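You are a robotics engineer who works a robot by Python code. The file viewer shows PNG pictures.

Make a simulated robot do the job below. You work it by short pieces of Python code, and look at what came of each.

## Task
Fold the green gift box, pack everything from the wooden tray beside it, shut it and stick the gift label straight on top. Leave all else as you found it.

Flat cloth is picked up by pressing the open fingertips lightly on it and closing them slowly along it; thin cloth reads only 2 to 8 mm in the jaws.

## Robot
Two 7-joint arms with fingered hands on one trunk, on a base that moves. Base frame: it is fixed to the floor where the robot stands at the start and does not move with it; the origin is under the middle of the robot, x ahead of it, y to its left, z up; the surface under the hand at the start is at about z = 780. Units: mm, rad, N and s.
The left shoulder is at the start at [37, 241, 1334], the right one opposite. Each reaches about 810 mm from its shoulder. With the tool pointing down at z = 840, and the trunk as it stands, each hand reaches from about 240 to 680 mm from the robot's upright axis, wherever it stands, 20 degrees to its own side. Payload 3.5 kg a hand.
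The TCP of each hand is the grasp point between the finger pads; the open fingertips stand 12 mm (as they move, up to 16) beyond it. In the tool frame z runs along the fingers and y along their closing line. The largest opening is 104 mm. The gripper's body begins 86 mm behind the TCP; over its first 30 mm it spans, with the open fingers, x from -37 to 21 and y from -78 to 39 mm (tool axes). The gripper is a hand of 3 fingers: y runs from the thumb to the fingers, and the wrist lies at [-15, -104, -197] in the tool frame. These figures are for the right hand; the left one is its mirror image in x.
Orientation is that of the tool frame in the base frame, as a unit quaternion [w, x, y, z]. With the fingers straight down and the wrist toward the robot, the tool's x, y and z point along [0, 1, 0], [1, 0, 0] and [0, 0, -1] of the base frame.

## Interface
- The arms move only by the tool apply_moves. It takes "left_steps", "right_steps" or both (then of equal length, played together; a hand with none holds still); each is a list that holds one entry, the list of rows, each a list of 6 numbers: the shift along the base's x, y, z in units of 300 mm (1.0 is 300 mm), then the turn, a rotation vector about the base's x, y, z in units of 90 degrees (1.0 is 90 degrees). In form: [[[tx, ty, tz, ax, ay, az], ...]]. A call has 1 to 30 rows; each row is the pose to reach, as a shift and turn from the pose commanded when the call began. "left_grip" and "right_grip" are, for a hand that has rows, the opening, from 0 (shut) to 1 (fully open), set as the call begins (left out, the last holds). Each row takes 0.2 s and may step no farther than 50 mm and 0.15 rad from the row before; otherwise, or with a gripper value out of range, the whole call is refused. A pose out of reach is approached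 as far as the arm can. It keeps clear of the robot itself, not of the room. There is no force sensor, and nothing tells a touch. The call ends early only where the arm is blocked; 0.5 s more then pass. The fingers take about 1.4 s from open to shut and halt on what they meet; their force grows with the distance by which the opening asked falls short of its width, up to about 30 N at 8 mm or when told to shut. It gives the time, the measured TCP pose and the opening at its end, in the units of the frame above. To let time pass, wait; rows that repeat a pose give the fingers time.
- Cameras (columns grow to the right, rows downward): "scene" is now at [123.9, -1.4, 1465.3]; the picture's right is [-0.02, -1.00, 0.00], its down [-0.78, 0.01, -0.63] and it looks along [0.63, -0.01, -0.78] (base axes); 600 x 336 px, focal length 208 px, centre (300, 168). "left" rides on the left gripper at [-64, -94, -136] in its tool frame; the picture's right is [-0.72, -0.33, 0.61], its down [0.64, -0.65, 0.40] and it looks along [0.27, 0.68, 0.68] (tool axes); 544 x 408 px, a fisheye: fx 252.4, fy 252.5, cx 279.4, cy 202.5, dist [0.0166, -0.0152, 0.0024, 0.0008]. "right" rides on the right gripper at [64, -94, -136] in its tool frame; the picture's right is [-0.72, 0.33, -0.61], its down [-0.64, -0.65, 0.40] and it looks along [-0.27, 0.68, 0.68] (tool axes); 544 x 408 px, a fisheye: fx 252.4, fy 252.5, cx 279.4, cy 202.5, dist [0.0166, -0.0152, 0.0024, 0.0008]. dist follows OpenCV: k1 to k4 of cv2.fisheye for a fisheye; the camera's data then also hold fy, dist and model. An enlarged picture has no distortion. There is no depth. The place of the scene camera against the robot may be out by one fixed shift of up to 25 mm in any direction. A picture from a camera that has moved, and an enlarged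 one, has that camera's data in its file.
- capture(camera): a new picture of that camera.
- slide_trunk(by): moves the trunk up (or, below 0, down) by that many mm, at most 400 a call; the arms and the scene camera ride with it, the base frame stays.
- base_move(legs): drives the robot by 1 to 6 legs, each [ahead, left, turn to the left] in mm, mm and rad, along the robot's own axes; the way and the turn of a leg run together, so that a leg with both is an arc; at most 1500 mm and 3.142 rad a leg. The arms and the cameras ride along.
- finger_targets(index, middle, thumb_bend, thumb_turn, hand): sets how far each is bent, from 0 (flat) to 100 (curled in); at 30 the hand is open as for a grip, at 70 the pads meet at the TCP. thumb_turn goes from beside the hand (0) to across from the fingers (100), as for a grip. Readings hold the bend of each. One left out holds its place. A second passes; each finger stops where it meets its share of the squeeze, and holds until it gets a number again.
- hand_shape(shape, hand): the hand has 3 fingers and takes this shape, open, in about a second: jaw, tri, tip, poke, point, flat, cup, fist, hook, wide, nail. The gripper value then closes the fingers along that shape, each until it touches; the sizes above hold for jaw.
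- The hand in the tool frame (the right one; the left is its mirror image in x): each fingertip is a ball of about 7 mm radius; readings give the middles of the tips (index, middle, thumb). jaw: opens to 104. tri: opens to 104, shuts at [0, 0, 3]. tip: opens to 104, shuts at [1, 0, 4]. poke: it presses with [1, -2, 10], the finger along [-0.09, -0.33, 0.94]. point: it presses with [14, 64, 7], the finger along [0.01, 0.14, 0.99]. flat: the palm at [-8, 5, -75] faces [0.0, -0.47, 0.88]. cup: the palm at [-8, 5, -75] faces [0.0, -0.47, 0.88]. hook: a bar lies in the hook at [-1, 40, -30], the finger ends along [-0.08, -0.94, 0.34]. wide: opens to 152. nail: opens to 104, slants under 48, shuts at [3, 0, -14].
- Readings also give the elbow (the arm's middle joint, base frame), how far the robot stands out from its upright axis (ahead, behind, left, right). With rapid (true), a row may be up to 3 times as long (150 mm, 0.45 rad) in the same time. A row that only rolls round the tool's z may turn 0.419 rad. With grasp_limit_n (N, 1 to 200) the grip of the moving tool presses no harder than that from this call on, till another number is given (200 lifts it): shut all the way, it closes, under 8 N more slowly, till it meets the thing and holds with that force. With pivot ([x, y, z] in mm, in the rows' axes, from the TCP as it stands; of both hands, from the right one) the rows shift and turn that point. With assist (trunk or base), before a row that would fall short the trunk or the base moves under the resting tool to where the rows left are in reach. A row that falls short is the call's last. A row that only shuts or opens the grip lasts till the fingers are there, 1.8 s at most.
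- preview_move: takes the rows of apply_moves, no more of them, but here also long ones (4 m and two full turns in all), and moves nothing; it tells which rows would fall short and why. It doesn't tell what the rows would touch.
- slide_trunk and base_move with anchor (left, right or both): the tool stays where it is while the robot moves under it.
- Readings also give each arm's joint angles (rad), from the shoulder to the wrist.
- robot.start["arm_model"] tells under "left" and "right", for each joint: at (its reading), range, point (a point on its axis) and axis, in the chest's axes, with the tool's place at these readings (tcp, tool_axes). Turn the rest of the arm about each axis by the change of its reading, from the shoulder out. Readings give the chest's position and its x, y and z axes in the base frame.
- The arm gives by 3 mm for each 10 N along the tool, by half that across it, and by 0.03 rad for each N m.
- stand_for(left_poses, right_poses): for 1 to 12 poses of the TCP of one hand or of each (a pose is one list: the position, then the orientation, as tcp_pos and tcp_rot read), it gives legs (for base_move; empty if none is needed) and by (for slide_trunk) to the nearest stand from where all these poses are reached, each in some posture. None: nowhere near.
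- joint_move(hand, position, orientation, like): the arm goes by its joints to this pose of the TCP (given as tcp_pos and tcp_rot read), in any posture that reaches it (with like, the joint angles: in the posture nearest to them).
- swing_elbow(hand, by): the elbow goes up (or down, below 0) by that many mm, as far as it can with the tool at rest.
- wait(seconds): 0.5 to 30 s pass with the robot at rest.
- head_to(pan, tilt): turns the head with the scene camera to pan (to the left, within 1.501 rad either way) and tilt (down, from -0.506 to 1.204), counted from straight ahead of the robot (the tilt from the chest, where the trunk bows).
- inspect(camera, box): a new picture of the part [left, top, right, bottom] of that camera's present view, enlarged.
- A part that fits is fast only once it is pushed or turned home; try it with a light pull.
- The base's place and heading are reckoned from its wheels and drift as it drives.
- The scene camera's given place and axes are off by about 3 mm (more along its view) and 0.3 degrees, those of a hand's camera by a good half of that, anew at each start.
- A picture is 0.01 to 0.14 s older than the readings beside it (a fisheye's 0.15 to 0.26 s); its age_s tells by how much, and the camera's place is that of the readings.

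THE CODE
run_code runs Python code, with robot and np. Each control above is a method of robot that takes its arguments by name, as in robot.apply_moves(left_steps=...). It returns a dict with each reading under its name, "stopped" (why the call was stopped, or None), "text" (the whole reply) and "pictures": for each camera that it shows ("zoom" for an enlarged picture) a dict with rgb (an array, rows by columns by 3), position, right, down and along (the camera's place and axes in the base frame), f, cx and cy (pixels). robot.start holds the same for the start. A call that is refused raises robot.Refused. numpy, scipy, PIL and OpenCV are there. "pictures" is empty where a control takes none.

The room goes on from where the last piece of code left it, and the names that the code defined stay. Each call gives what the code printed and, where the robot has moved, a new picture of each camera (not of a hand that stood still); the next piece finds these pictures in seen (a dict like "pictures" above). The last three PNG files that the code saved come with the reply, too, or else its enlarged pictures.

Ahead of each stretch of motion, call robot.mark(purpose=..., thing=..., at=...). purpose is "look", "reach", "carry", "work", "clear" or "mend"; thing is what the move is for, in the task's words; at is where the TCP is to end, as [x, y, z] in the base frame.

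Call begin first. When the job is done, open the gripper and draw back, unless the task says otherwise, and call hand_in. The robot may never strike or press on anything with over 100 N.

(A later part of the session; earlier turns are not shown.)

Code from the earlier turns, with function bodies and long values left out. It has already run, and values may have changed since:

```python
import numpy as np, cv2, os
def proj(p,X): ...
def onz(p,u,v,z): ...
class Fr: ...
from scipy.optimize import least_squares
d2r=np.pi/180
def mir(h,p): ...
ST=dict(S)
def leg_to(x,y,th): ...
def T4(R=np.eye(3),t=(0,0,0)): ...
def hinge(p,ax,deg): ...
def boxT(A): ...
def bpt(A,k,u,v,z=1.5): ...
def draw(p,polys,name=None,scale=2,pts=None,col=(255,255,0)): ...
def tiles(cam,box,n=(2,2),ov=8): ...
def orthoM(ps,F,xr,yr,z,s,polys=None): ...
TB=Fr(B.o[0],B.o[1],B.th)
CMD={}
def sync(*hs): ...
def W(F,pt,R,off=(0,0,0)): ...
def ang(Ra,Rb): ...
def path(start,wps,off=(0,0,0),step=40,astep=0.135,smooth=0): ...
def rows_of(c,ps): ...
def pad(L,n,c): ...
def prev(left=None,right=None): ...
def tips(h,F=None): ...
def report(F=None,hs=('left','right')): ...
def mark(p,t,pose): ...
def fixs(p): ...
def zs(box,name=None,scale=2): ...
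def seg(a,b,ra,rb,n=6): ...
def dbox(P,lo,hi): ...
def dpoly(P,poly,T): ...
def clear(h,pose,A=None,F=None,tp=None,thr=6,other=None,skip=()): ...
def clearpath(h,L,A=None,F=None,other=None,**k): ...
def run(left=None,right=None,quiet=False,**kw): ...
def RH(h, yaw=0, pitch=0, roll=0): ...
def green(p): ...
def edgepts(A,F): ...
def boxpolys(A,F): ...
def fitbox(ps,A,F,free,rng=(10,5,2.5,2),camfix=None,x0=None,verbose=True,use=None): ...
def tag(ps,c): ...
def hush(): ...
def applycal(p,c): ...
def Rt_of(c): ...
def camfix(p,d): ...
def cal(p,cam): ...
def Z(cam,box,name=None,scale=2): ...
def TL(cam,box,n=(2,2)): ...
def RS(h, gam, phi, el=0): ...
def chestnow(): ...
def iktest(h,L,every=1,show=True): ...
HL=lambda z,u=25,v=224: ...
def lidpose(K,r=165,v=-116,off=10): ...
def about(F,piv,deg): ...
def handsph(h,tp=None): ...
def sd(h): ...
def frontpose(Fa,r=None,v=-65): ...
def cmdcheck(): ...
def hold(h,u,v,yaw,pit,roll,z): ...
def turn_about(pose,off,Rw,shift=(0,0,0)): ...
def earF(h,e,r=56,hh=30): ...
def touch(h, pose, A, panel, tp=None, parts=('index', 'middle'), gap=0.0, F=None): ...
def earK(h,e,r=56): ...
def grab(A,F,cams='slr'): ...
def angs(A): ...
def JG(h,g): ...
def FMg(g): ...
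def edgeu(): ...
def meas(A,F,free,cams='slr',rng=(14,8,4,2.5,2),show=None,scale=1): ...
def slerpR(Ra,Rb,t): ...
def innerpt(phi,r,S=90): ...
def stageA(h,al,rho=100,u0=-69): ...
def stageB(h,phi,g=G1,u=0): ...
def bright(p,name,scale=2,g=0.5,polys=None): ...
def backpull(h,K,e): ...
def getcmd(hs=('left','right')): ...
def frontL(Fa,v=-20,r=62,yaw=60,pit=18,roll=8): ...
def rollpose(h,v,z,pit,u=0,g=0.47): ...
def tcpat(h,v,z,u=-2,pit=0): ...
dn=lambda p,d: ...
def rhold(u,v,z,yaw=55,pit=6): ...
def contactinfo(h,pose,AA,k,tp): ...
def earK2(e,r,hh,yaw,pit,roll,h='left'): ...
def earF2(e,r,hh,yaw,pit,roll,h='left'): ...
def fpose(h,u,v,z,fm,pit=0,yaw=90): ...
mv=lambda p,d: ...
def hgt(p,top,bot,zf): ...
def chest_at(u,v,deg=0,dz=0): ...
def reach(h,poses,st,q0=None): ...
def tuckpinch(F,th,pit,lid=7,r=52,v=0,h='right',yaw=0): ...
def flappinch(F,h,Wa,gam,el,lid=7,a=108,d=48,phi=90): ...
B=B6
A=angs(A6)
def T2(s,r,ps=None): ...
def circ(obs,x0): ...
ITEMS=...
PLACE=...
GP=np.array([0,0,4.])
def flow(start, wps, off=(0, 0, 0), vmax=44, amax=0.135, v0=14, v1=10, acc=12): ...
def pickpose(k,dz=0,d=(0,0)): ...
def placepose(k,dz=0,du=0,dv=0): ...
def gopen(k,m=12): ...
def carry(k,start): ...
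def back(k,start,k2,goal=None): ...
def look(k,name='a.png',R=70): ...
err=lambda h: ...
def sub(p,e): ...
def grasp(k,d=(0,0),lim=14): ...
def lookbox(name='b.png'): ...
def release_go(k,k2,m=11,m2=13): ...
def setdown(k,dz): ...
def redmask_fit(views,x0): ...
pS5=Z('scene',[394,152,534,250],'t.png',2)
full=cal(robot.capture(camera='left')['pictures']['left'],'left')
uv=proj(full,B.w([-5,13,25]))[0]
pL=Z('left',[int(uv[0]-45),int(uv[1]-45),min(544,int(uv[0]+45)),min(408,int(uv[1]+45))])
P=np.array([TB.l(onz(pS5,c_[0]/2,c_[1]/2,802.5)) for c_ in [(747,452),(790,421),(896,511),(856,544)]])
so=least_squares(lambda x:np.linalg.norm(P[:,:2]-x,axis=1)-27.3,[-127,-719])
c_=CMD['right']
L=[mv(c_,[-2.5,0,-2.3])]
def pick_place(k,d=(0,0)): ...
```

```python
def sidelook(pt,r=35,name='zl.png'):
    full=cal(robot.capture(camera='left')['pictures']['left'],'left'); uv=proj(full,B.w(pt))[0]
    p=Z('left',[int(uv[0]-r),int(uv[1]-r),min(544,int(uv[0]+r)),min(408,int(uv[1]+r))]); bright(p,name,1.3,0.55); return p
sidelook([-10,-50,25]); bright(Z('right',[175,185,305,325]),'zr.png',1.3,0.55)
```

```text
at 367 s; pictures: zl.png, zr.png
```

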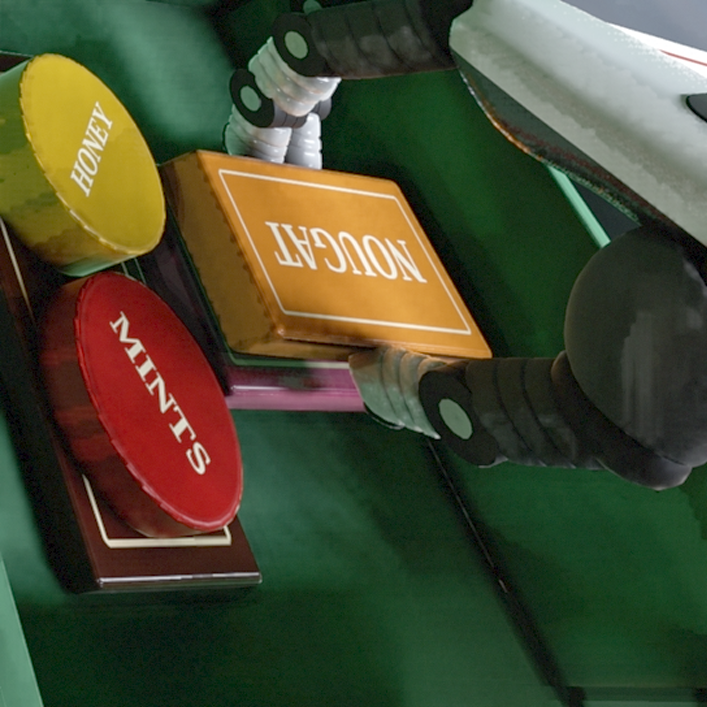

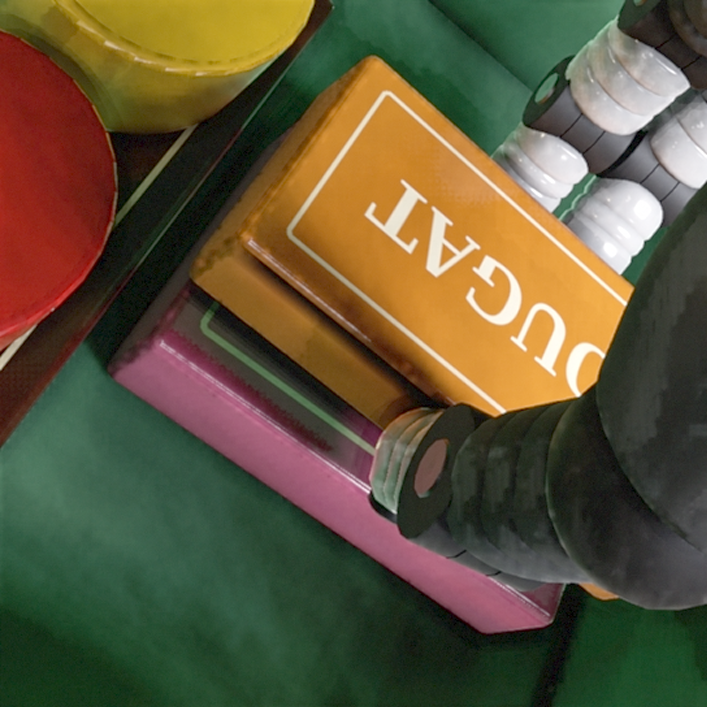

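```python
c_=CMD['right']; L=[mv(c_,[-2,0,-4])]; mark('carry','NOUGAT pack',L[-1]); run(right=L)
release_go('nougat','roast',m=12,m2=16)
```

```text
right tcp [ -0.8 -62.3  38.6] err [ 2.7 -1.8  2.4] 0.008 tips [[22.0, -56.6, 34.4], [22.2, -73.1, 34.8], [-27.5, -61.7, 36.3]] open 33.1 bend [58.0, 58.0, 56.0, 100.0] q [0.52, 0.24, -0.91, 1.78, -0.04, -1.45, 0.95] elbow [-271. -298.  189.]
right tcp [  48.3 -607.6   64.1] err [-1.2  0.6  3.1] 0.007 tips [[106.1, -599.4, 61.7], [107.3, -616.0, 61.2], [-10.7, -610.2, 62.6]] open 95.8 bend [30.0, 30.0, 34.0, 98.0] q [0.61, 0.96, -0.29, 0.85, 1.36, -0.88, -0.63] elbow [-294. -491.  313.]
at 374 s; pictures: scene, right, a.png, b.png
```

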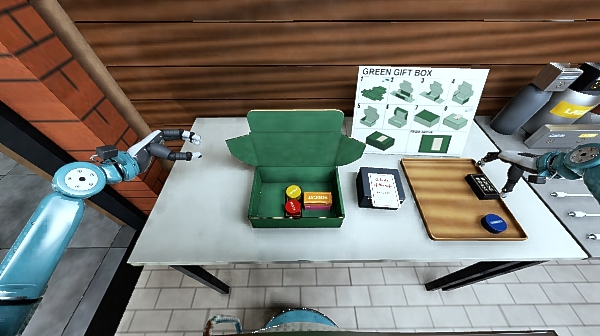

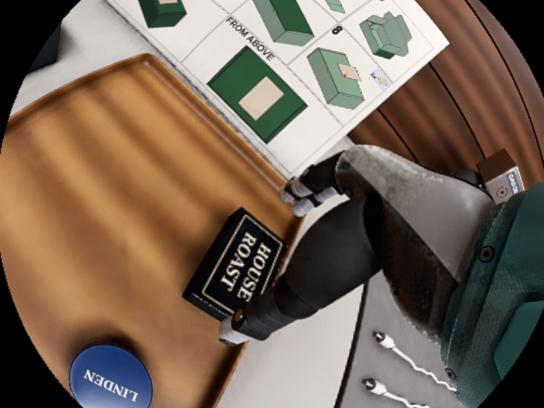

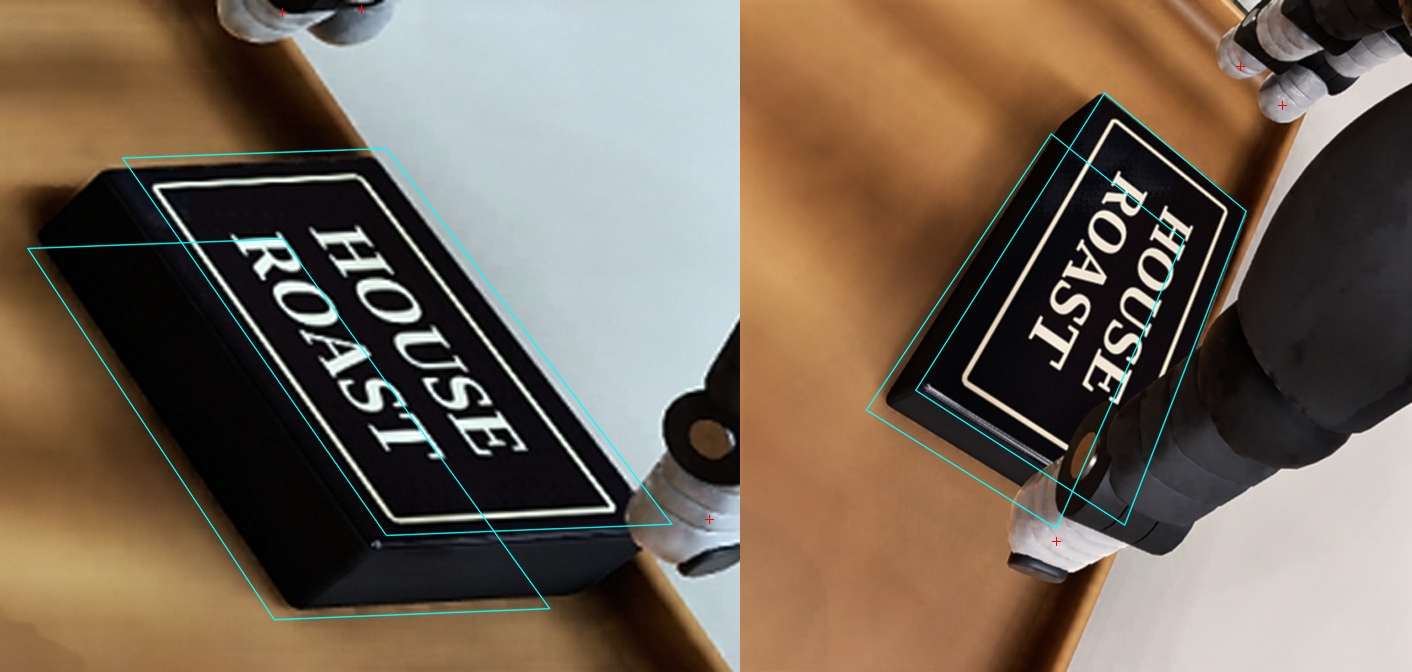

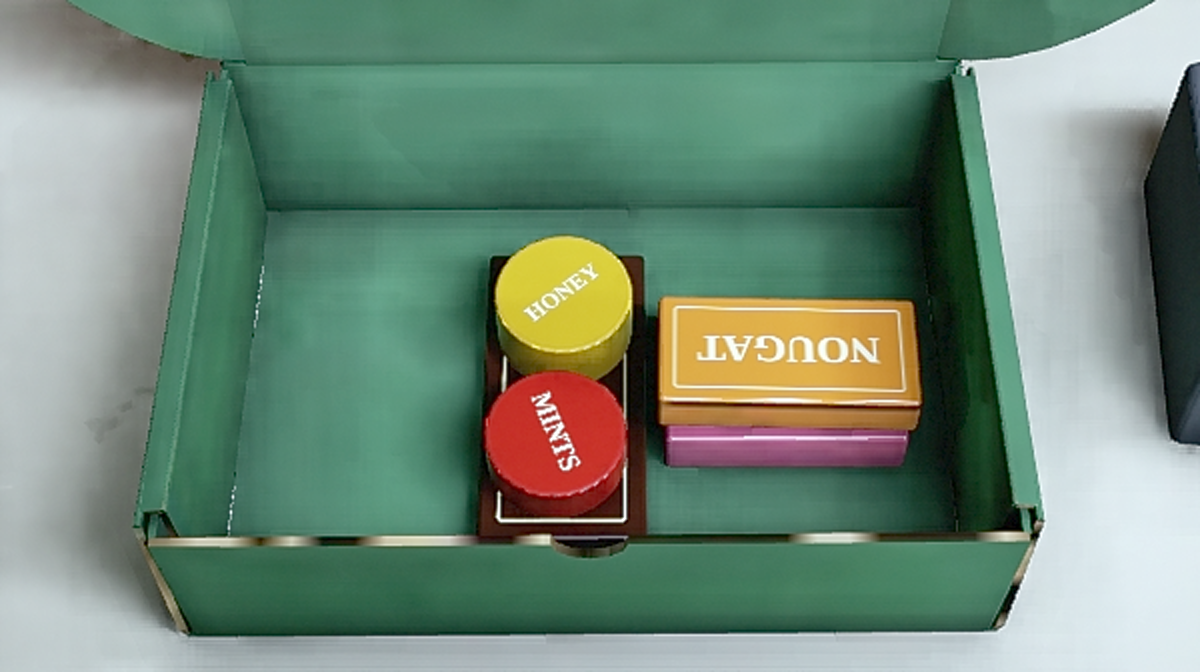

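```python
PLACE['roast']=(-1,75,1.2,0); ITEMS['roast'].update(w=86,zg=19)
pick_place('roast',(0,1))
sidelook([0,76,20],r=45)
```

```text
down [[56.7, -745.3, 18.6], [57.6, -761.8, 18.1], [-60.2, -754.5, 19.5]] [ 0.2 -1.2 -2. ]
shut [[48.1, -745.9, 17.5], [49.7, -763.3, 17.5], [-51.5, -754.8, 18.2]] 84.4 [37.0, 36.0, 38.0, 98.0] 376.5
right tcp [ 1.5 74.  20.4] err [ 2.5 -1.   1.1] 0.0 tips [[51.7, 81.3, 17.1], [52.2, 62.5, 16.5], [-47.3, 74.2, 17.2]] open 81.0 bend [37.0, 36.0, 42.0, 98.0] q [0.88, -0.04, -1.39, 1.33, 0.12, -1.4, 1.37] elbow [-196. -206.  240.]
[-1.  75.  19.3]
at 381 s; pictures: scene, right, b.png, zl.png
```

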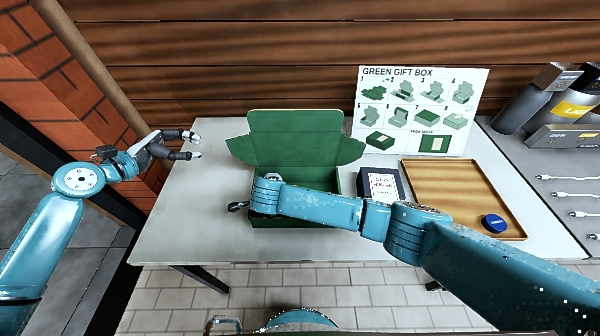

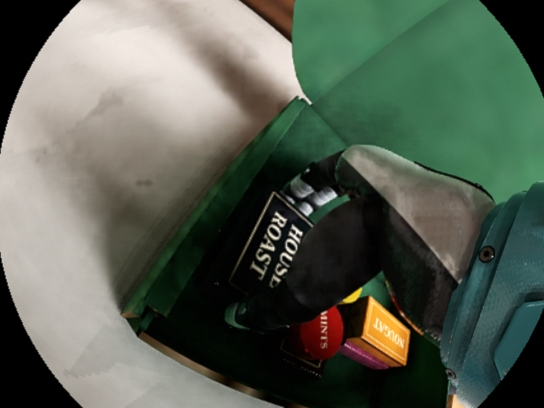

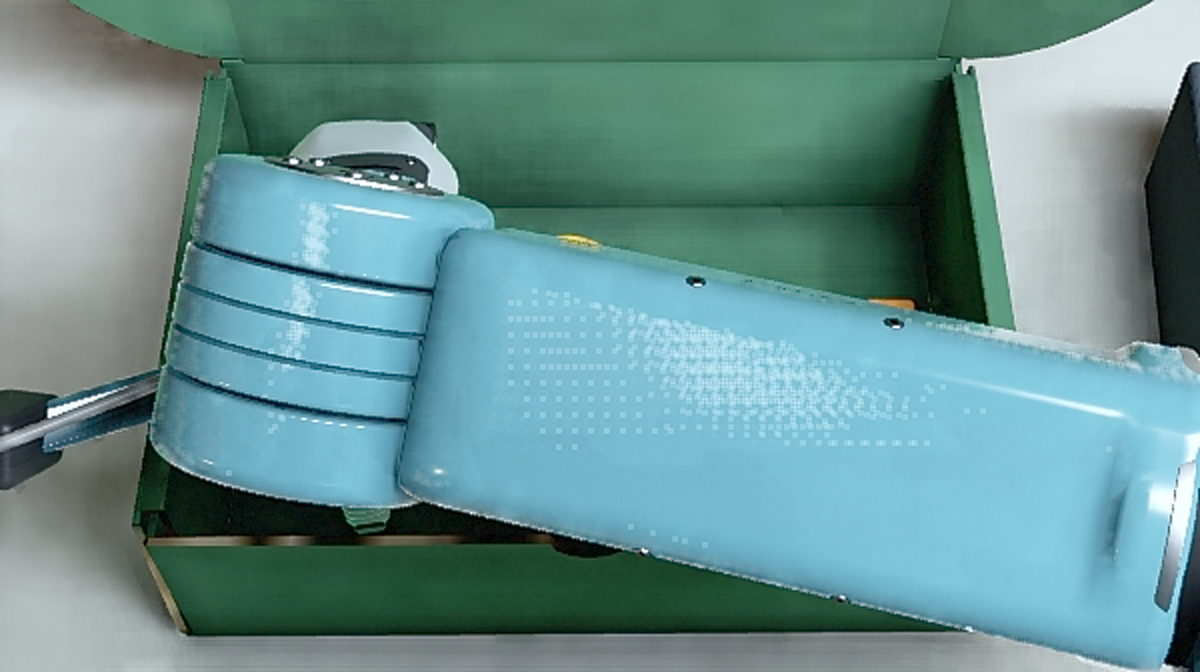

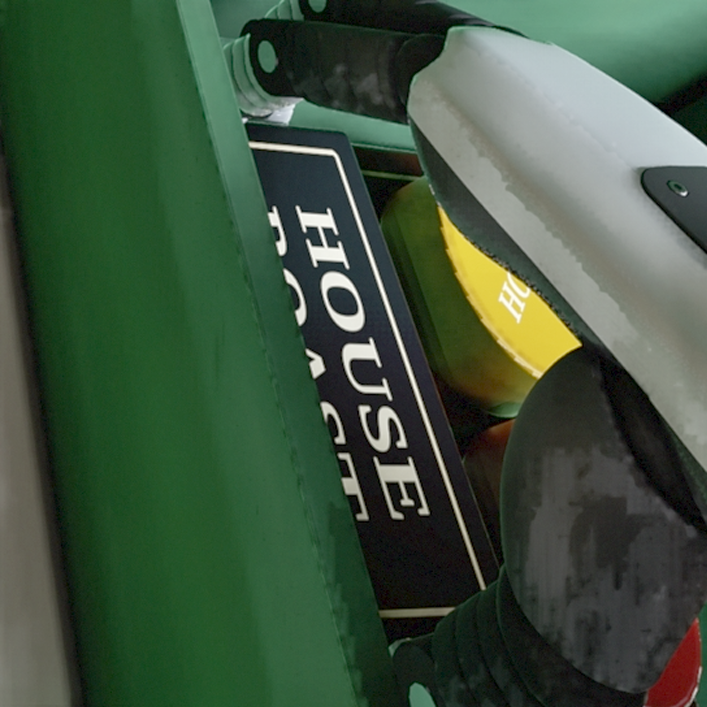

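```python
ITEMS['linden'].update(yaw=-48,zg=15)
L=back('roast',CMD['right'],'linden'); prev(right=L)
release_go('roast','linden',m=12,m2=15)
```

```text
20 rows; every row is in reach
right fingertips at the last pose, as now bent (base frame): [[540.0, -455.0, 833.0], [526.0, -466.0, 832.0], [476.0, -379.0, 833.0]]
right tcp [ -78.1 -575.8   54. ] err [-0.6  0.  -1. ] 0.002 tips [[-44.6, -602.3, 49.8], [-57.7, -613.8, 49.6], [-106.9, -543.2, 50.5]] open 68.9 bend [43.0, 43.0, 44.0, 99.0] q [0.48, 1.52, -1.04, 1.76, 0.53, -0.82, 1.69] elbow [-378. -548.  421.]
at 388 s; pictures: scene, right, a.png, b.png
```

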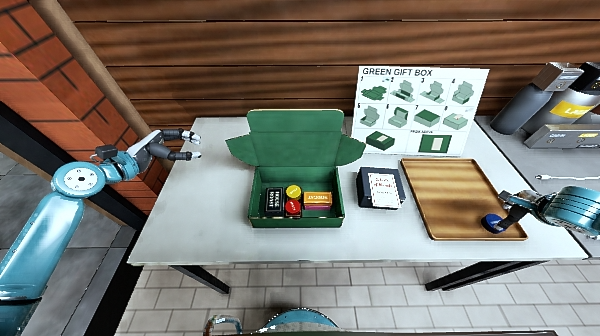

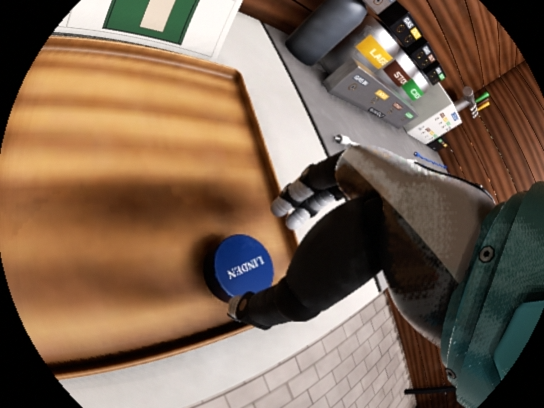

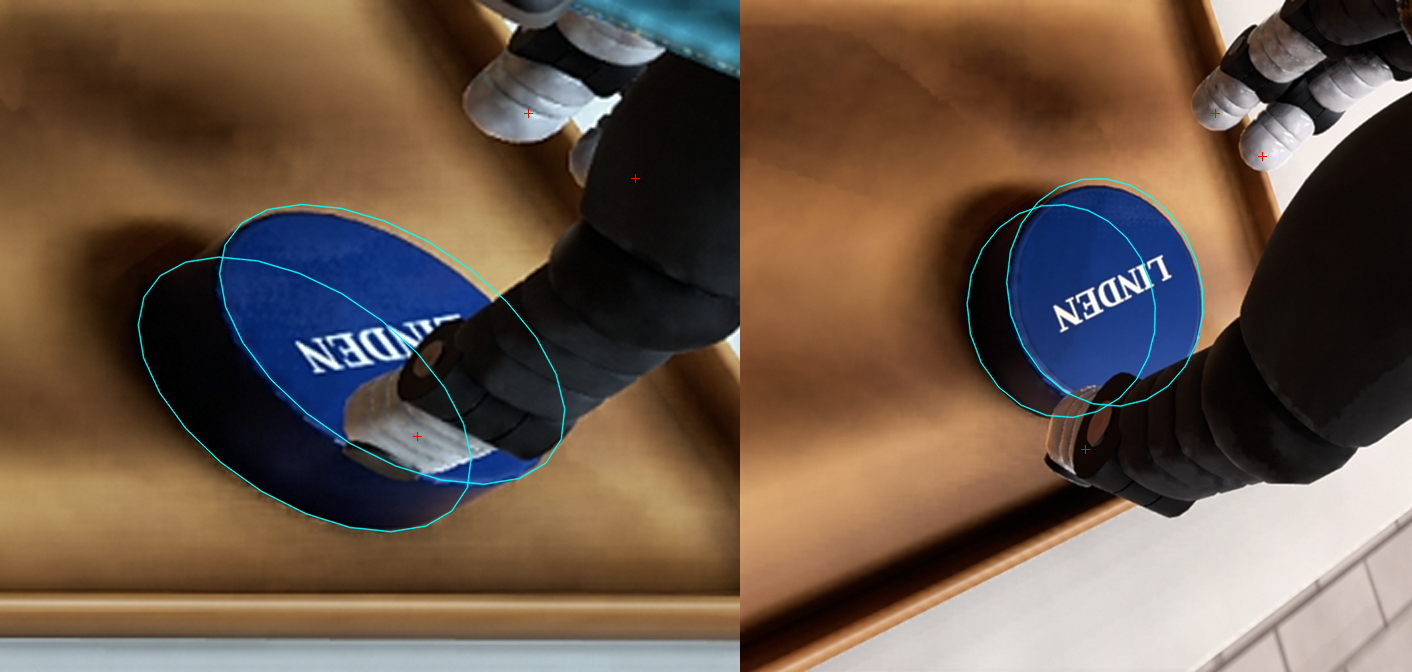

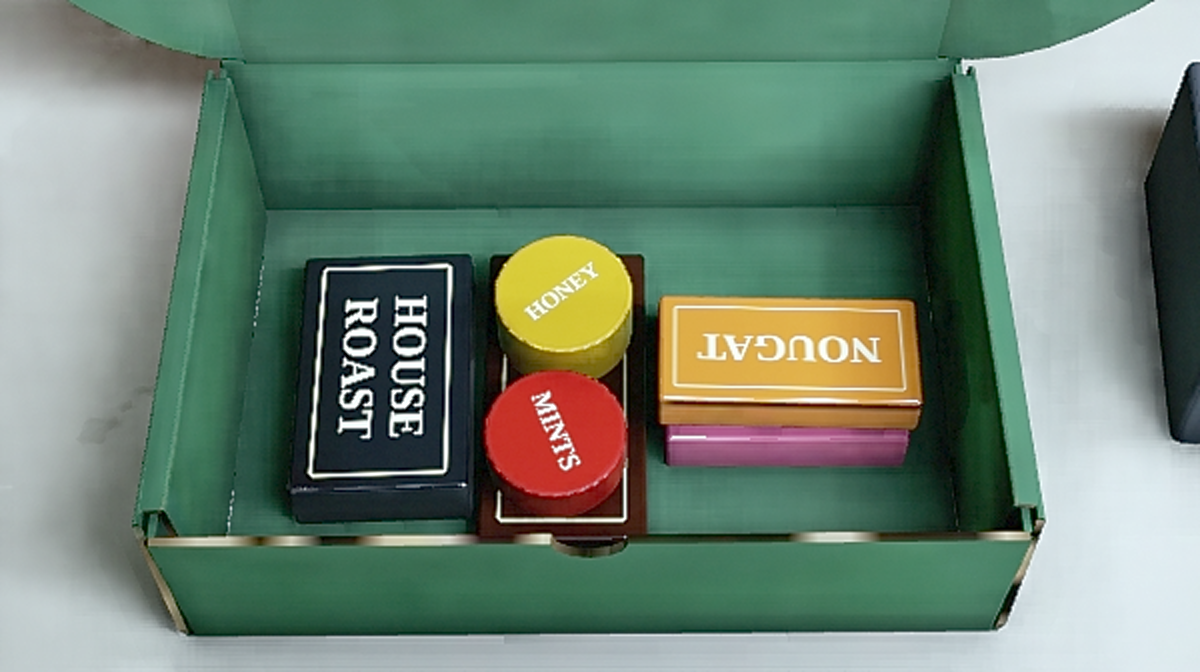

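```python
p=Z('scene',[245,160,350,232]); P=np.array([B.l(onz(p,a/2,b/2,780+30)) for a,b in[(307,258),(472,254),(468,486),(290,490)]]); print(P.round(1),P.mean(0).round(1), B.l(onz(p,297/2,522/2,782.6)))
PLACE['linden']=(0,74,28.6,14)
prev(right=flow(CMD['right'],[pickpose('linden')],GP)+carry('linden',pickpose('linden')))
pick_place('linden',(0,0))
sidelook([0,76,40],r=45)
```

```text
[[ 39.7 101.8  30. ]
 [ 41.   45.1  30. ]
 [-46.6  42.5  30. ]
 [-47.7  98.7  30. ]] [-3.4 72.  30. ] [-45.4 100.3   2.6]
24 rows; every row is in reach
right fingertips at the last pose, as now bent (base frame): [[698.0, 229.0, 822.0], [700.0, 212.0, 822.0], [615.0, 213.0, 823.0]]
down [[-94.8, -747.4, 16.3], [-108.1, -758.8, 16.1], [-156.4, -687.6, 17.2]] [ 0.1 -2.   1.6]
shut [[-102.6, -738.2, 16.7], [-116.2, -749.4, 17.3], [-150.5, -696.1, 17.5]] 48.2 [52.0, 53.0, 51.0, 100.0] 390.0
right tcp [-0.9 73.5 48.1] err [-0.9 -0.5  1.9] 0.006 tips [[26.5, 87.5, 44.3], [29.9, 69.7, 44.5], [-31.4, 66.5, 45.5]] open 45.7 bend [53.0, 53.0, 52.0, 100.0] q [0.96, 0.06, -1.41, 1.48, 0.25, -1.32, 1.18] elbow [-177. -235.  258.]
[ 0.  74.  46.2]
at 395 s; pictures: scene, right, b.png, zl.png
```

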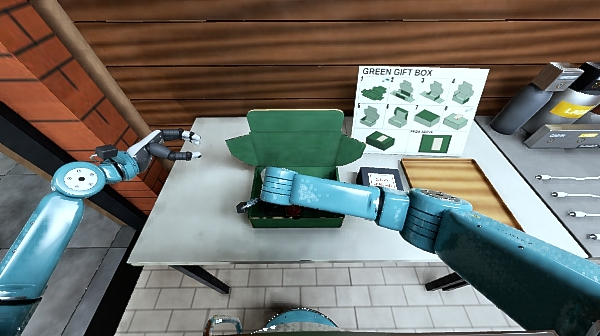

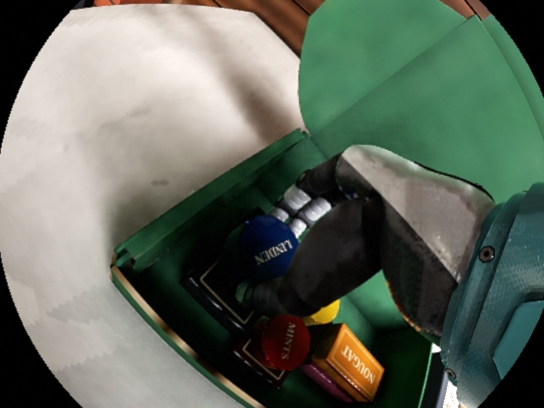

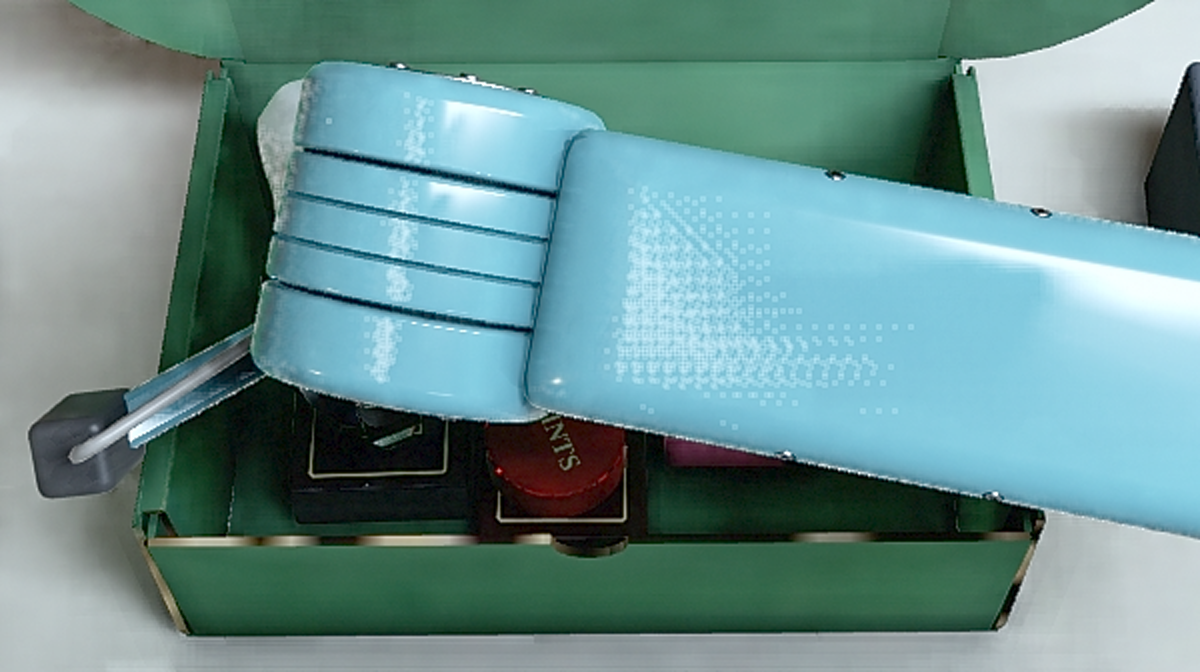

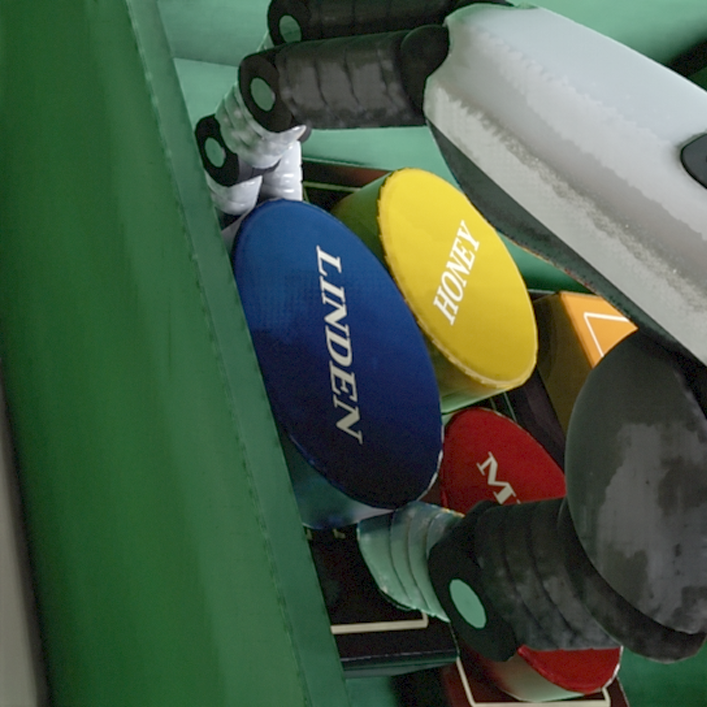

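```python
A,B=meas(A,B,['u','v','th','K','lid','WR','WL','tuck'],'sl',rng=(8,4,2.5,2))
AL=dict(A); print(AL)
PT=np.array([0,0,3.])
def tuckp(th,pit,r=52,v=-35,dlid=0):
    return W(B,bpt(dict(A,lid=A['lid']+dlid,tuck=th),'tuck',320+r,v,1.3),RH('right',0,pit,0),PT)
c_=CMD['right']; t0=A.get('tuck',0)
pre=tuckp(t0,22,r=98); pin=tuckp(t0,22)
L0=flow(c_,[(c_[0]+[0,0,26],c_[1],10),(c_[0]+B.R@[-15,-10,85],c_[1],30)],GP,v0=12,v1=30)
L1=flow(L0[-1],[(B.w([-30,-10,300]),slerpR(c_[1],pre[1],0.8),50),(pre[0]+B.R@[-30,0,8],pre[1],20),pre+(10,),pin],PT,v0=30,v1=8)
clearpath('right',L0,A,B,tp=JG('right',0.64),thr=6); clearpath('right',L1,A,B,tp=JG('right',0.36),thr=10)
TS=[(10,28),(20,34),(32,41),(45,49),(58,57),(70,64),(82,71),(94,78),(104,83),(112,87)]
L2=[tuckp(*t) for t in TS]
for t,p_ in zip(TS,L2): print(t,B.l(p_[0]).round(),clear('right',p_,dict(A,tuck=t[0]),B,tp=JG('right',0.03),thr=6))
prev(right=L0+L1+L2)
```

```text
fit n 503 med 0.91 delta {'u': 0.73, 'v': 5.29, 'th': 0.07, 'K': -3.97, 'lid': 5.59, 'WR': 1.19, 'WL': 2.56, 'tuck': -1.36} | pose in TB [ -42.2 -138.5] -0.7 {'K': 84.2, 'lid': 13.3, 'KeR': 90.0, 'WR': 13.1, 'F': 85.7, 'SR': 90.0, 'BR': 90.0, 'IR': 90.0, 'FeL': 90.0, 'FeR': 90.0, 'KeL': 90.0, 'WL': 0.4, 'SL': 90.0, 'BL': 90.0, 'IL': 90.0, 'tuck': -1.4} {'lid': 9, 'tuck': 60, 'WL': 50, 'K': 19, 'KeL': 19, 'SL': 68, 'base': 58, 'F': 111, 'FeL': 15, 'IL': 5, 'WR': 49, 'SR': 22, 'IR': 13, 'KeR': 1, 'FeR': 4}
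{'K': 84.1601782743062, 'lid': 13.264973652170937, 'KeR': 90.0, 'WR': 13.119483008670565, 'F': 85.69521837686693, 'SR': 90.0, 'BR': 90.0, 'IR': 90.0, 'FeL': 90.0, 'FeR': 90.0, 'KeL': 90.0, 'WL': 0.41389126834557244, 'SL': 90.0, 'BL': 90.0, 'IL': 90.0, 'tuck': -1.3599184603904957}
right clearance {}
right clearance {}
(10, 28) [ 52. -35. 290.] {'index/tuck': 0.3, 'middle/tuck': 0.4, 'thumb/tuck': 1.6}
(20, 34) [ 44. -35. 286.] {'index/tuck': 0.3, 'middle/tuck': 0.4, 'thumb/tuck': 1.7}
(32, 41) [ 34. -35. 280.] {'index/tuck': 0.3, 'middle/tuck': 0.3, 'thumb/tuck': 1.8}
(45, 49) [ 26. -35. 271.] {'index/tuck': 0.2, 'middle/tuck': 0.2, 'thumb/tuck': 1.7}
(58, 57) [ 19. -35. 261.] {'index/tuck': 0.0, 'middle/tuck': -0.1, 'thumb/tuck': 1.6}
(70, 64) [ 16. -35. 250.] {'index/tuck': -0.2, 'middle/tuck': -0.3, 'thumb/tuck': 0.1}
(82, 71) [ 14. -35. 239.] {'index/tuck': -0.5, 'middle/tuck': -0.7, 'thumb/tuck': -1.5}
(94, 78) [ 15. -35. 228.] {'index/tuck': -0.8, 'middle/tuck': -1.0, 'thumb/tuck': -3.2}
(104, 83) [ 18. -35. 219.] {'index/tuck': -1.2, 'middle/tuck': -1.5, 'thumb/tuck': -4.9}
(112, 87) [ 21. -35. 212.] {'index/tuck': -1.6, 'middle/tuck': -1.9, 'thumb/tuck': -6.3}
23 rows; every row is in reach
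right fingertips at the last pose, as now bent (base frame): [[673.0, 118.0, 1023.0], [671.0, 101.0, 1022.0], [668.0, 112.0, 961.0]]
at 395 s; pictures: scene
```

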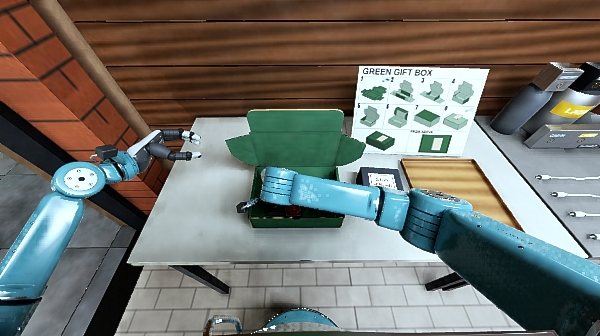

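```python
mark('clear','LINDEN tin',L0[-1]); run(right=[c_],right_grip=gopen('linden',11),quiet=True); run(right=L0,quiet=True)
L1=flow(L0[-1],[(B.w([-30,-10,300]),slerpR(c_[1],pre[1],0.8),50),(pre[0]+B.R@[-30,0,8],pre[1],20),pre],PT,v0=30,v1=14)
mark('reach','front flap of the lid',pin); run(right=L1,right_grip=0.36)
for cams in('s','l','r','slr'): A6,B6=meas(A,B,['u','v','th','K','lid','WR','WL','tuck'] if len(cams)>1 else ['u','v','th','lid'],cams,rng=(8,4,2.5,2))
print([bpt(A6,'tuck',u,0,1.3).round(1) for u in(320,372,392)],B.l(B6.o).round(1))
lookbox()
```

```text
right tcp [ 57.2 -36.6 337.9] err [-0.6 -1.6  0.1] 0.003 tips [[81.7, -31.2, 343.5], [83.5, -47.9, 344.1], [34.1, -36.7, 325.0]] open 37.5 bend [56.0, 55.0, 56.0, 100.0] q [1.5, 0.33, -1.29, 2.01, 0.45, -1.79, 1.38] elbow [-118. -323.  410.]
fit n 233 med 0.65 delta {'u': -1.07, 'v': -2.33, 'th': 0.21, 'lid': -0.27} | pose in TB [ -43.3 -140.8] -0.49 {'K': 84.2, 'lid': 13.0, 'KeR': 90.0, 'WR': 13.1, 'F': 85.7, 'SR': 90.0, 'BR': 90.0, 'IR': 90.0, 'FeL': 90.0, 'FeR': 90.0, 'KeL': 90.0, 'WL': 0.4, 'SL': 90.0, 'BL': 90.0, 'IL': 90.0, 'tuck': -1.4} {'lid': 2, 'tuck': 33, 'WL': 23, 'base': 39, 'F': 67, 'FeL': 8, 'SL': 7, 'IL': 1, 'WR': 22, 'K': 1, 'KeR': 2, 'SR': 19, 'FeR': 6, 'IR': 3}
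fit n 310 med 0.75 delta {'u': 0.18, 'v': -0.22, 'th': -0.02, 'lid': 0.13} | pose in TB [ -42.1 -138.7] -0.72 {'K': 84.2, 'lid': 13.4, 'KeR': 90.0, 'WR': 13.1, 'F': 85.7, 'SR': 90.0, 'BR': 90.0, 'IR': 90.0, 'FeL': 90.0, 'FeR': 90.0, 'KeL': 90.0, 'WL': 0.4, 'SL': 90.0, 'BL': 90.0, 'IL': 90.0, 'tuck': -1.4} {'K': 28, 'SL': 52, 'WL': 28, 'base': 20, 'KeL': 14, 'IL': 8, 'KeR': 1, 'SR': 23, 'IR': 15, 'F': 54, 'lid': 4, 'tuck': 29, 'FeL': 4, 'FeR': 3, 'WR': 27}
fit n 156 med 0.66 delta {'u': 0.14, 'v': 1.17, 'th': -0.52, 'lid': -0.19} | pose in TB [ -42.1 -137.3] -1.21 {'K': 84.2, 'lid': 13.1, 'KeR': 90.0, 'WR': 13.1, 'F': 85.7, 'SR': 90.0, 'BR': 90.0, 'IR': 90.0, 'FeL': 90.0, 'FeR': 90.0, 'KeL': 90.0, 'WL': 0.4, 'SL': 90.0, 'BL': 90.0, 'IL': 90.0, 'tuck': -1.4} {'F': 27, 'K': 2, 'lid': 1, 'tuck': 40, 'KeL': 6, 'SL': 26, 'WL': 14, 'FeR': 3, 'KeR': 6, 'IR': 1, 'WR': 18, 'SR': 12}
fit n 646 med 1.07 delta {'u': 0.15, 'v': -0.07, 'th': -0.12, 'K': 0.28, 'lid': -0.34, 'WR': -0.43, 'WL': -0.62, 'tuck': -0.28} | pose in TB [ -42.1 -138.6] -0.82 {'K': 84.4, 'lid': 12.9, 'KeR': 90.0, 'WR': 12.7, 'F': 85.7, 'SR': 90.0, 'BR': 90.0, 'IR': 90.0, 'FeL': 90.0, 'FeR': 90.0, 'KeL': 90.0, 'WL': -0.2, 'SL': 90.0, 'BL': 90.0, 'IL': 90.0, 'tuck': -1.6} {'lid': 6, 'tuck': 97, 'WL': 64, 'K': 30, 'KeL': 20, 'SL': 90, 'base': 50, 'F': 133, 'FeL': 9, 'WR': 68, 'KeR': 5, 'SR': 41, 'IR': 20, 'FeR': 8, 'IL': 5}
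[array([ 69. ,   0. , 237.6]), array([ 63.9,   0. , 289.4]), array([ 61.9,   0. , 309.3])] [ 0.1 -0.1  0. ]
at 399 s; pictures: scene, right, b.png
```

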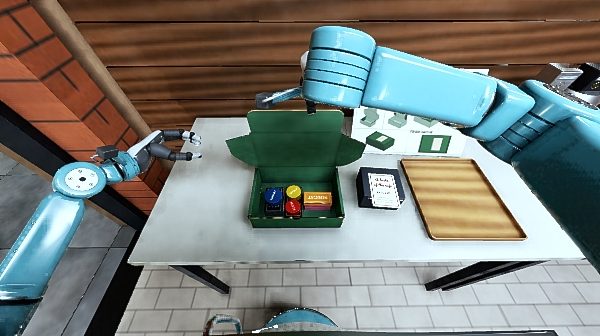

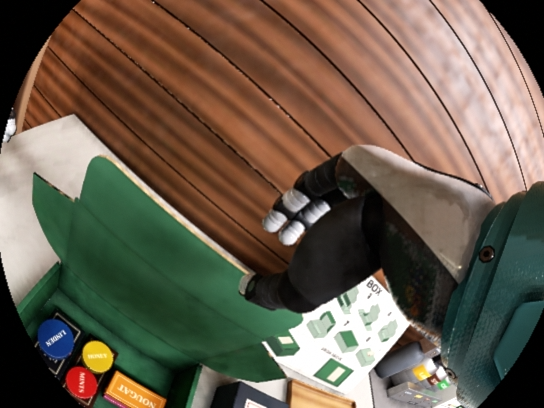

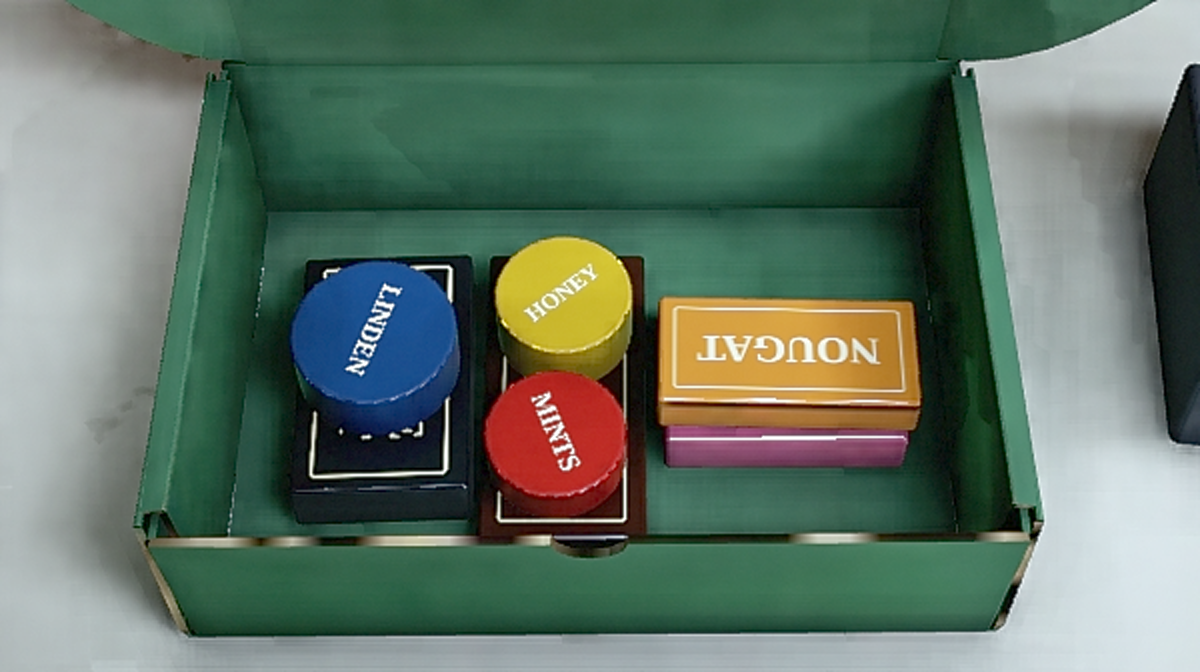

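```python
A=angs(A6); B=Fr(*TB.w([-42.4,-139.3,0])[:2],TB.th-0.7*d2r); t0=A['tuck']
e=err('right'); L=flow(CMD['right'],[sub(tuckp(t0,22),e)],PT,v0=14,v1=8)
mark('reach','front flap of the lid',L[-1]); run(right=L,quiet=True)
run(right=[CMD['right']],right_grip=0.0,grasp_limit_n=10); print(ST['right_fingertips'],ST['time'])
Z('right',[190,160,350,330],'zr.png',1.2)
```

```text
right tcp [ 63.6 -33.7 294. ] err [ 0.2 -0.3  2. ] 0.003 tips [[69.7, -27.6, 292.6], [69.8, -45.5, 292.5], [55.9, -34.0, 287.3]] open 0.1 bend [70.0, 70.0, 69.0, 100.0] q [1.44, 0.34, -1.38, 2.0, 0.36, -1.71, 1.43] elbow [-121. -325.  388.]
[[6.1, 5.2, 3.6], [-11.8, 5.2, 3.7], [-0.2, -9.6, 3.3]] 402.3
at 402 s; pictures: scene, right, zr.png
```

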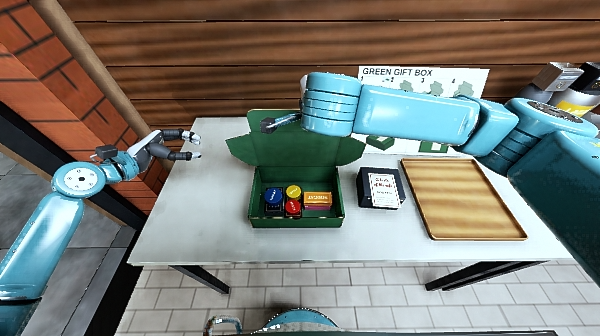

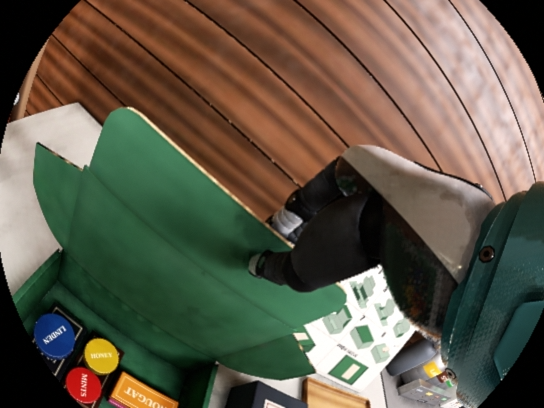

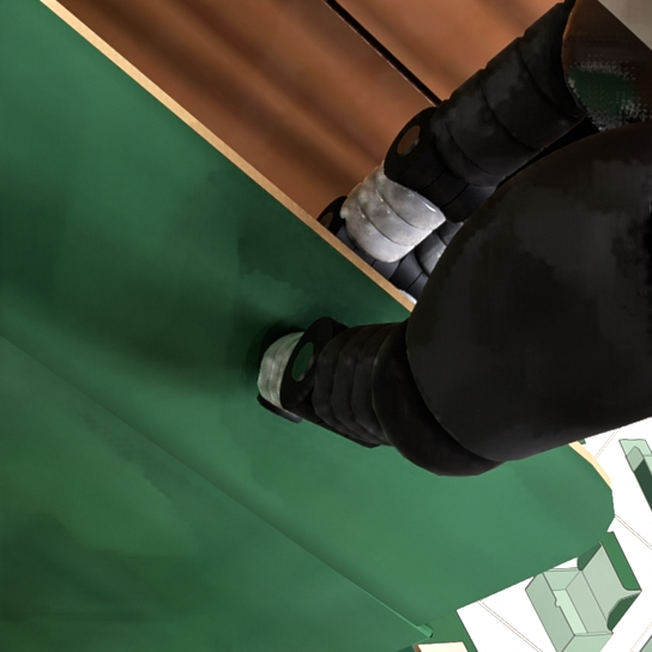

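```python
PTk=np.array([0,-2.2,3.4]); e=err('right')*[1,1,0.6]
def tuckp2(th,pit,r=52.5,v=-33.7,dlid=0): return sub(W(B,bpt(dict(A,lid=A['lid']+dlid,tuck=th),'tuck',320+r,v,1.3),RH('right',0,pit,0),PTk),e)
TS=[(8,27),(18,33),(30,40),(42,47),(55,54),(68,61)]
L=[tuckp2(*t) for t in TS]; mark('work','front flap of the lid',L[-1]); run(right=L)
A6,B6=meas(dict(A,tuck=68),B,['u','v','th','lid','tuck'],'slr',rng=(14,8,4,2.5,2),show='m.png',scale=2)
```

```text
right tcp [ 14.6 -33.6 260.2] err [-1.5 -0.2  6.9] 0.021 tips [[20.8, -26.6, 263.5], [21.4, -44.6, 264.2], [13.9, -34.1, 254.2]] open 0.3 bend [69.0, 70.0, 69.0, 100.0] q [1.22, 0.31, -1.87, 2.07, -0.71, -1.9, 1.68] elbow [-148. -317.  316.]
fit n 516 med 1.07 delta {'u': 2.83, 'v': 1.54, 'th': 0.04, 'lid': 1.99, 'tuck': -16.63} | pose in TB [ -39.6 -137.8] -0.66 {'K': 84.4, 'lid': 14.9, 'KeR': 90.0, 'WR': 12.7, 'F': 85.7, 'SR': 90.0, 'BR': 90.0, 'IR': 90.0, 'FeL': 90.0, 'FeR': 90.0, 'KeL': 90.0, 'WL': -0.2, 'SL': 90.0, 'BL': 90.0, 'IL': 90.0, 'tuck': 51.4} {'lid': 39, 'tuck': 74, 'WL': 56, 'K': 37, 'KeL': 26, 'SL': 79, 'base': 38, 'F': 75, 'FeL': 6, 'IL': 5, 'WR': 31, 'KeR': 6, 'SR': 26, 'IR': 15, 'FeR': 3}
at 404 s; pictures: scene, right, m.png
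```

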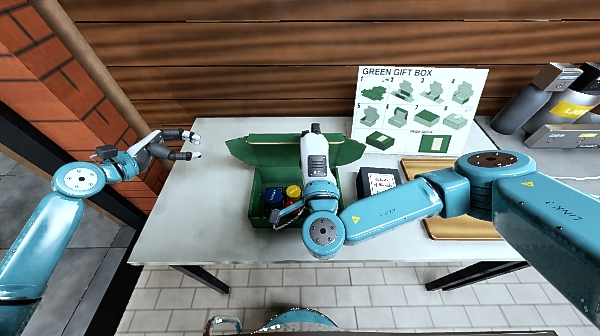

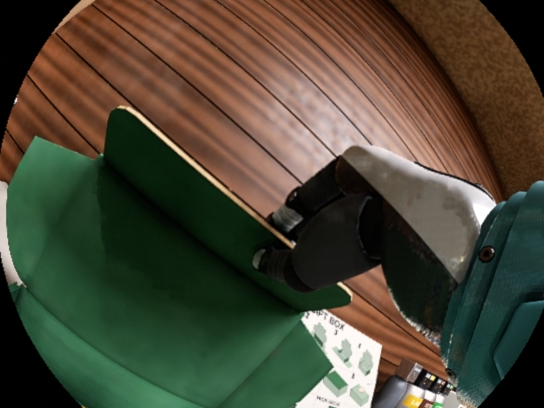

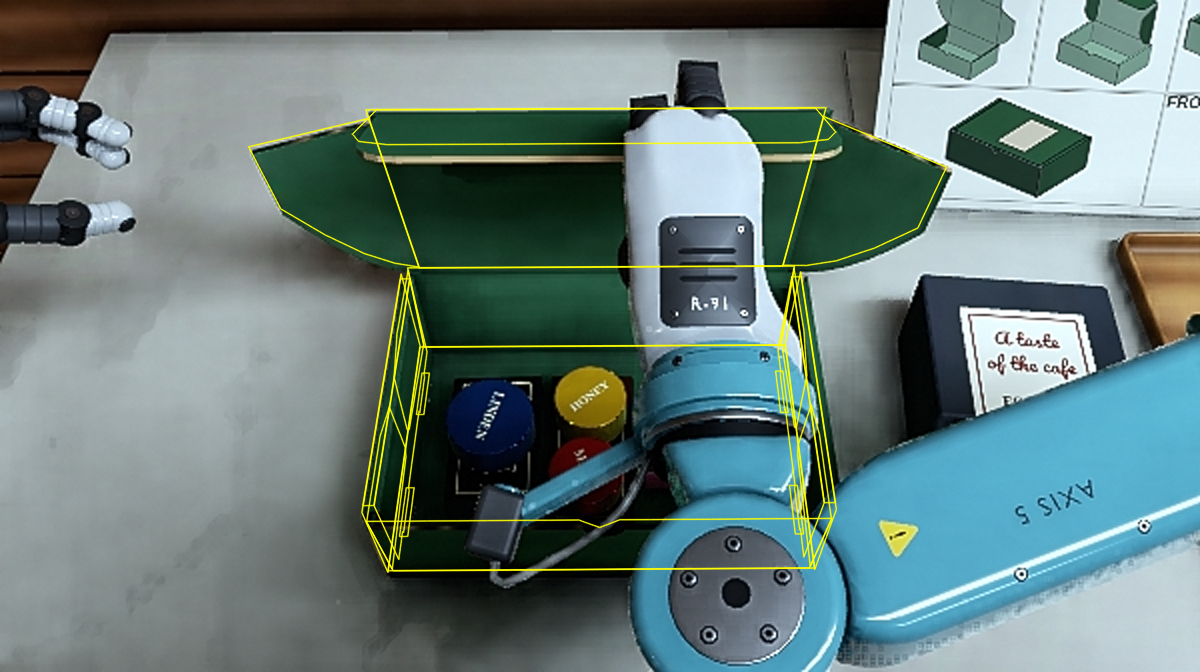

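```python
TS=[(80,68),(92,75),(103,81),(113,86),(122,90)]
L=[tuckp2(*t) for t in TS]
clearpath('right',L,dict(A,tuck=100),B,tp=JG('right',0.0),thr=10,skip=('tuck',))
r=prev(right=L)
if 'every row is in reach' in r['text']:
    mark('work','front flap of the lid',L[-1]); run(right=L)
    A6,B6=meas(dict(A,tuck=112),B,['u','v','th','lid','tuck'],'slr',rng=(10,6,4,2.5,2),show='m.png',scale=2)
    bright(Z('left',[340,180,544,380]),'zl.png',1.3,0.6)
```

```text
right clearance {}
5 rows; every row is in reach
right fingertips at the last pose, as now bent (base frame): [[675.0, 119.0, 992.0], [673.0, 101.0, 993.0], [673.0, 111.0, 980.0]]
right tcp [ 22.4 -33.8 213.2] err [-2.4 -0.4  7.9] 0.026 tips [[28.0, -26.8, 222.2], [26.8, -45.1, 222.9], [25.8, -34.0, 206.5]] open 0.0 bend [65.0, 66.0, 69.0, 100.0] q [0.9, 0.23, -1.84, 1.46, -1.42, -1.81, 1.94] elbow [-199. -291.  238.]
fit n 471 med 0.89 delta {'u': 2.99, 'v': 1.5, 'th': -0.08, 'lid': -1.08, 'tuck': 7.6} | pose in TB [ -39.4 -137.8] -0.78 {'K': 84.4, 'lid': 11.8, 'KeR': 90.0, 'WR': 12.7, 'F': 85.7, 'SR': 90.0, 'BR': 90.0, 'IR': 90.0, 'FeL': 90.0, 'FeR': 90.0, 'KeL': 90.0, 'WL': -0.2, 'SL': 90.0, 'BL': 90.0, 'IL': 90.0, 'tuck': 119.6} {'lid': 46, 'tuck': 76, 'WL': 47, 'K': 32, 'KeL': 26, 'SL': 74, 'base': 32, 'F': 70, 'FeL': 9, 'WR': 8, 'KeR': 7, 'SR': 24, 'IR': 16, 'IL': 3, 'FeR': 1}
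at 406 s; pictures: scene, right, m.png, zl.png
```

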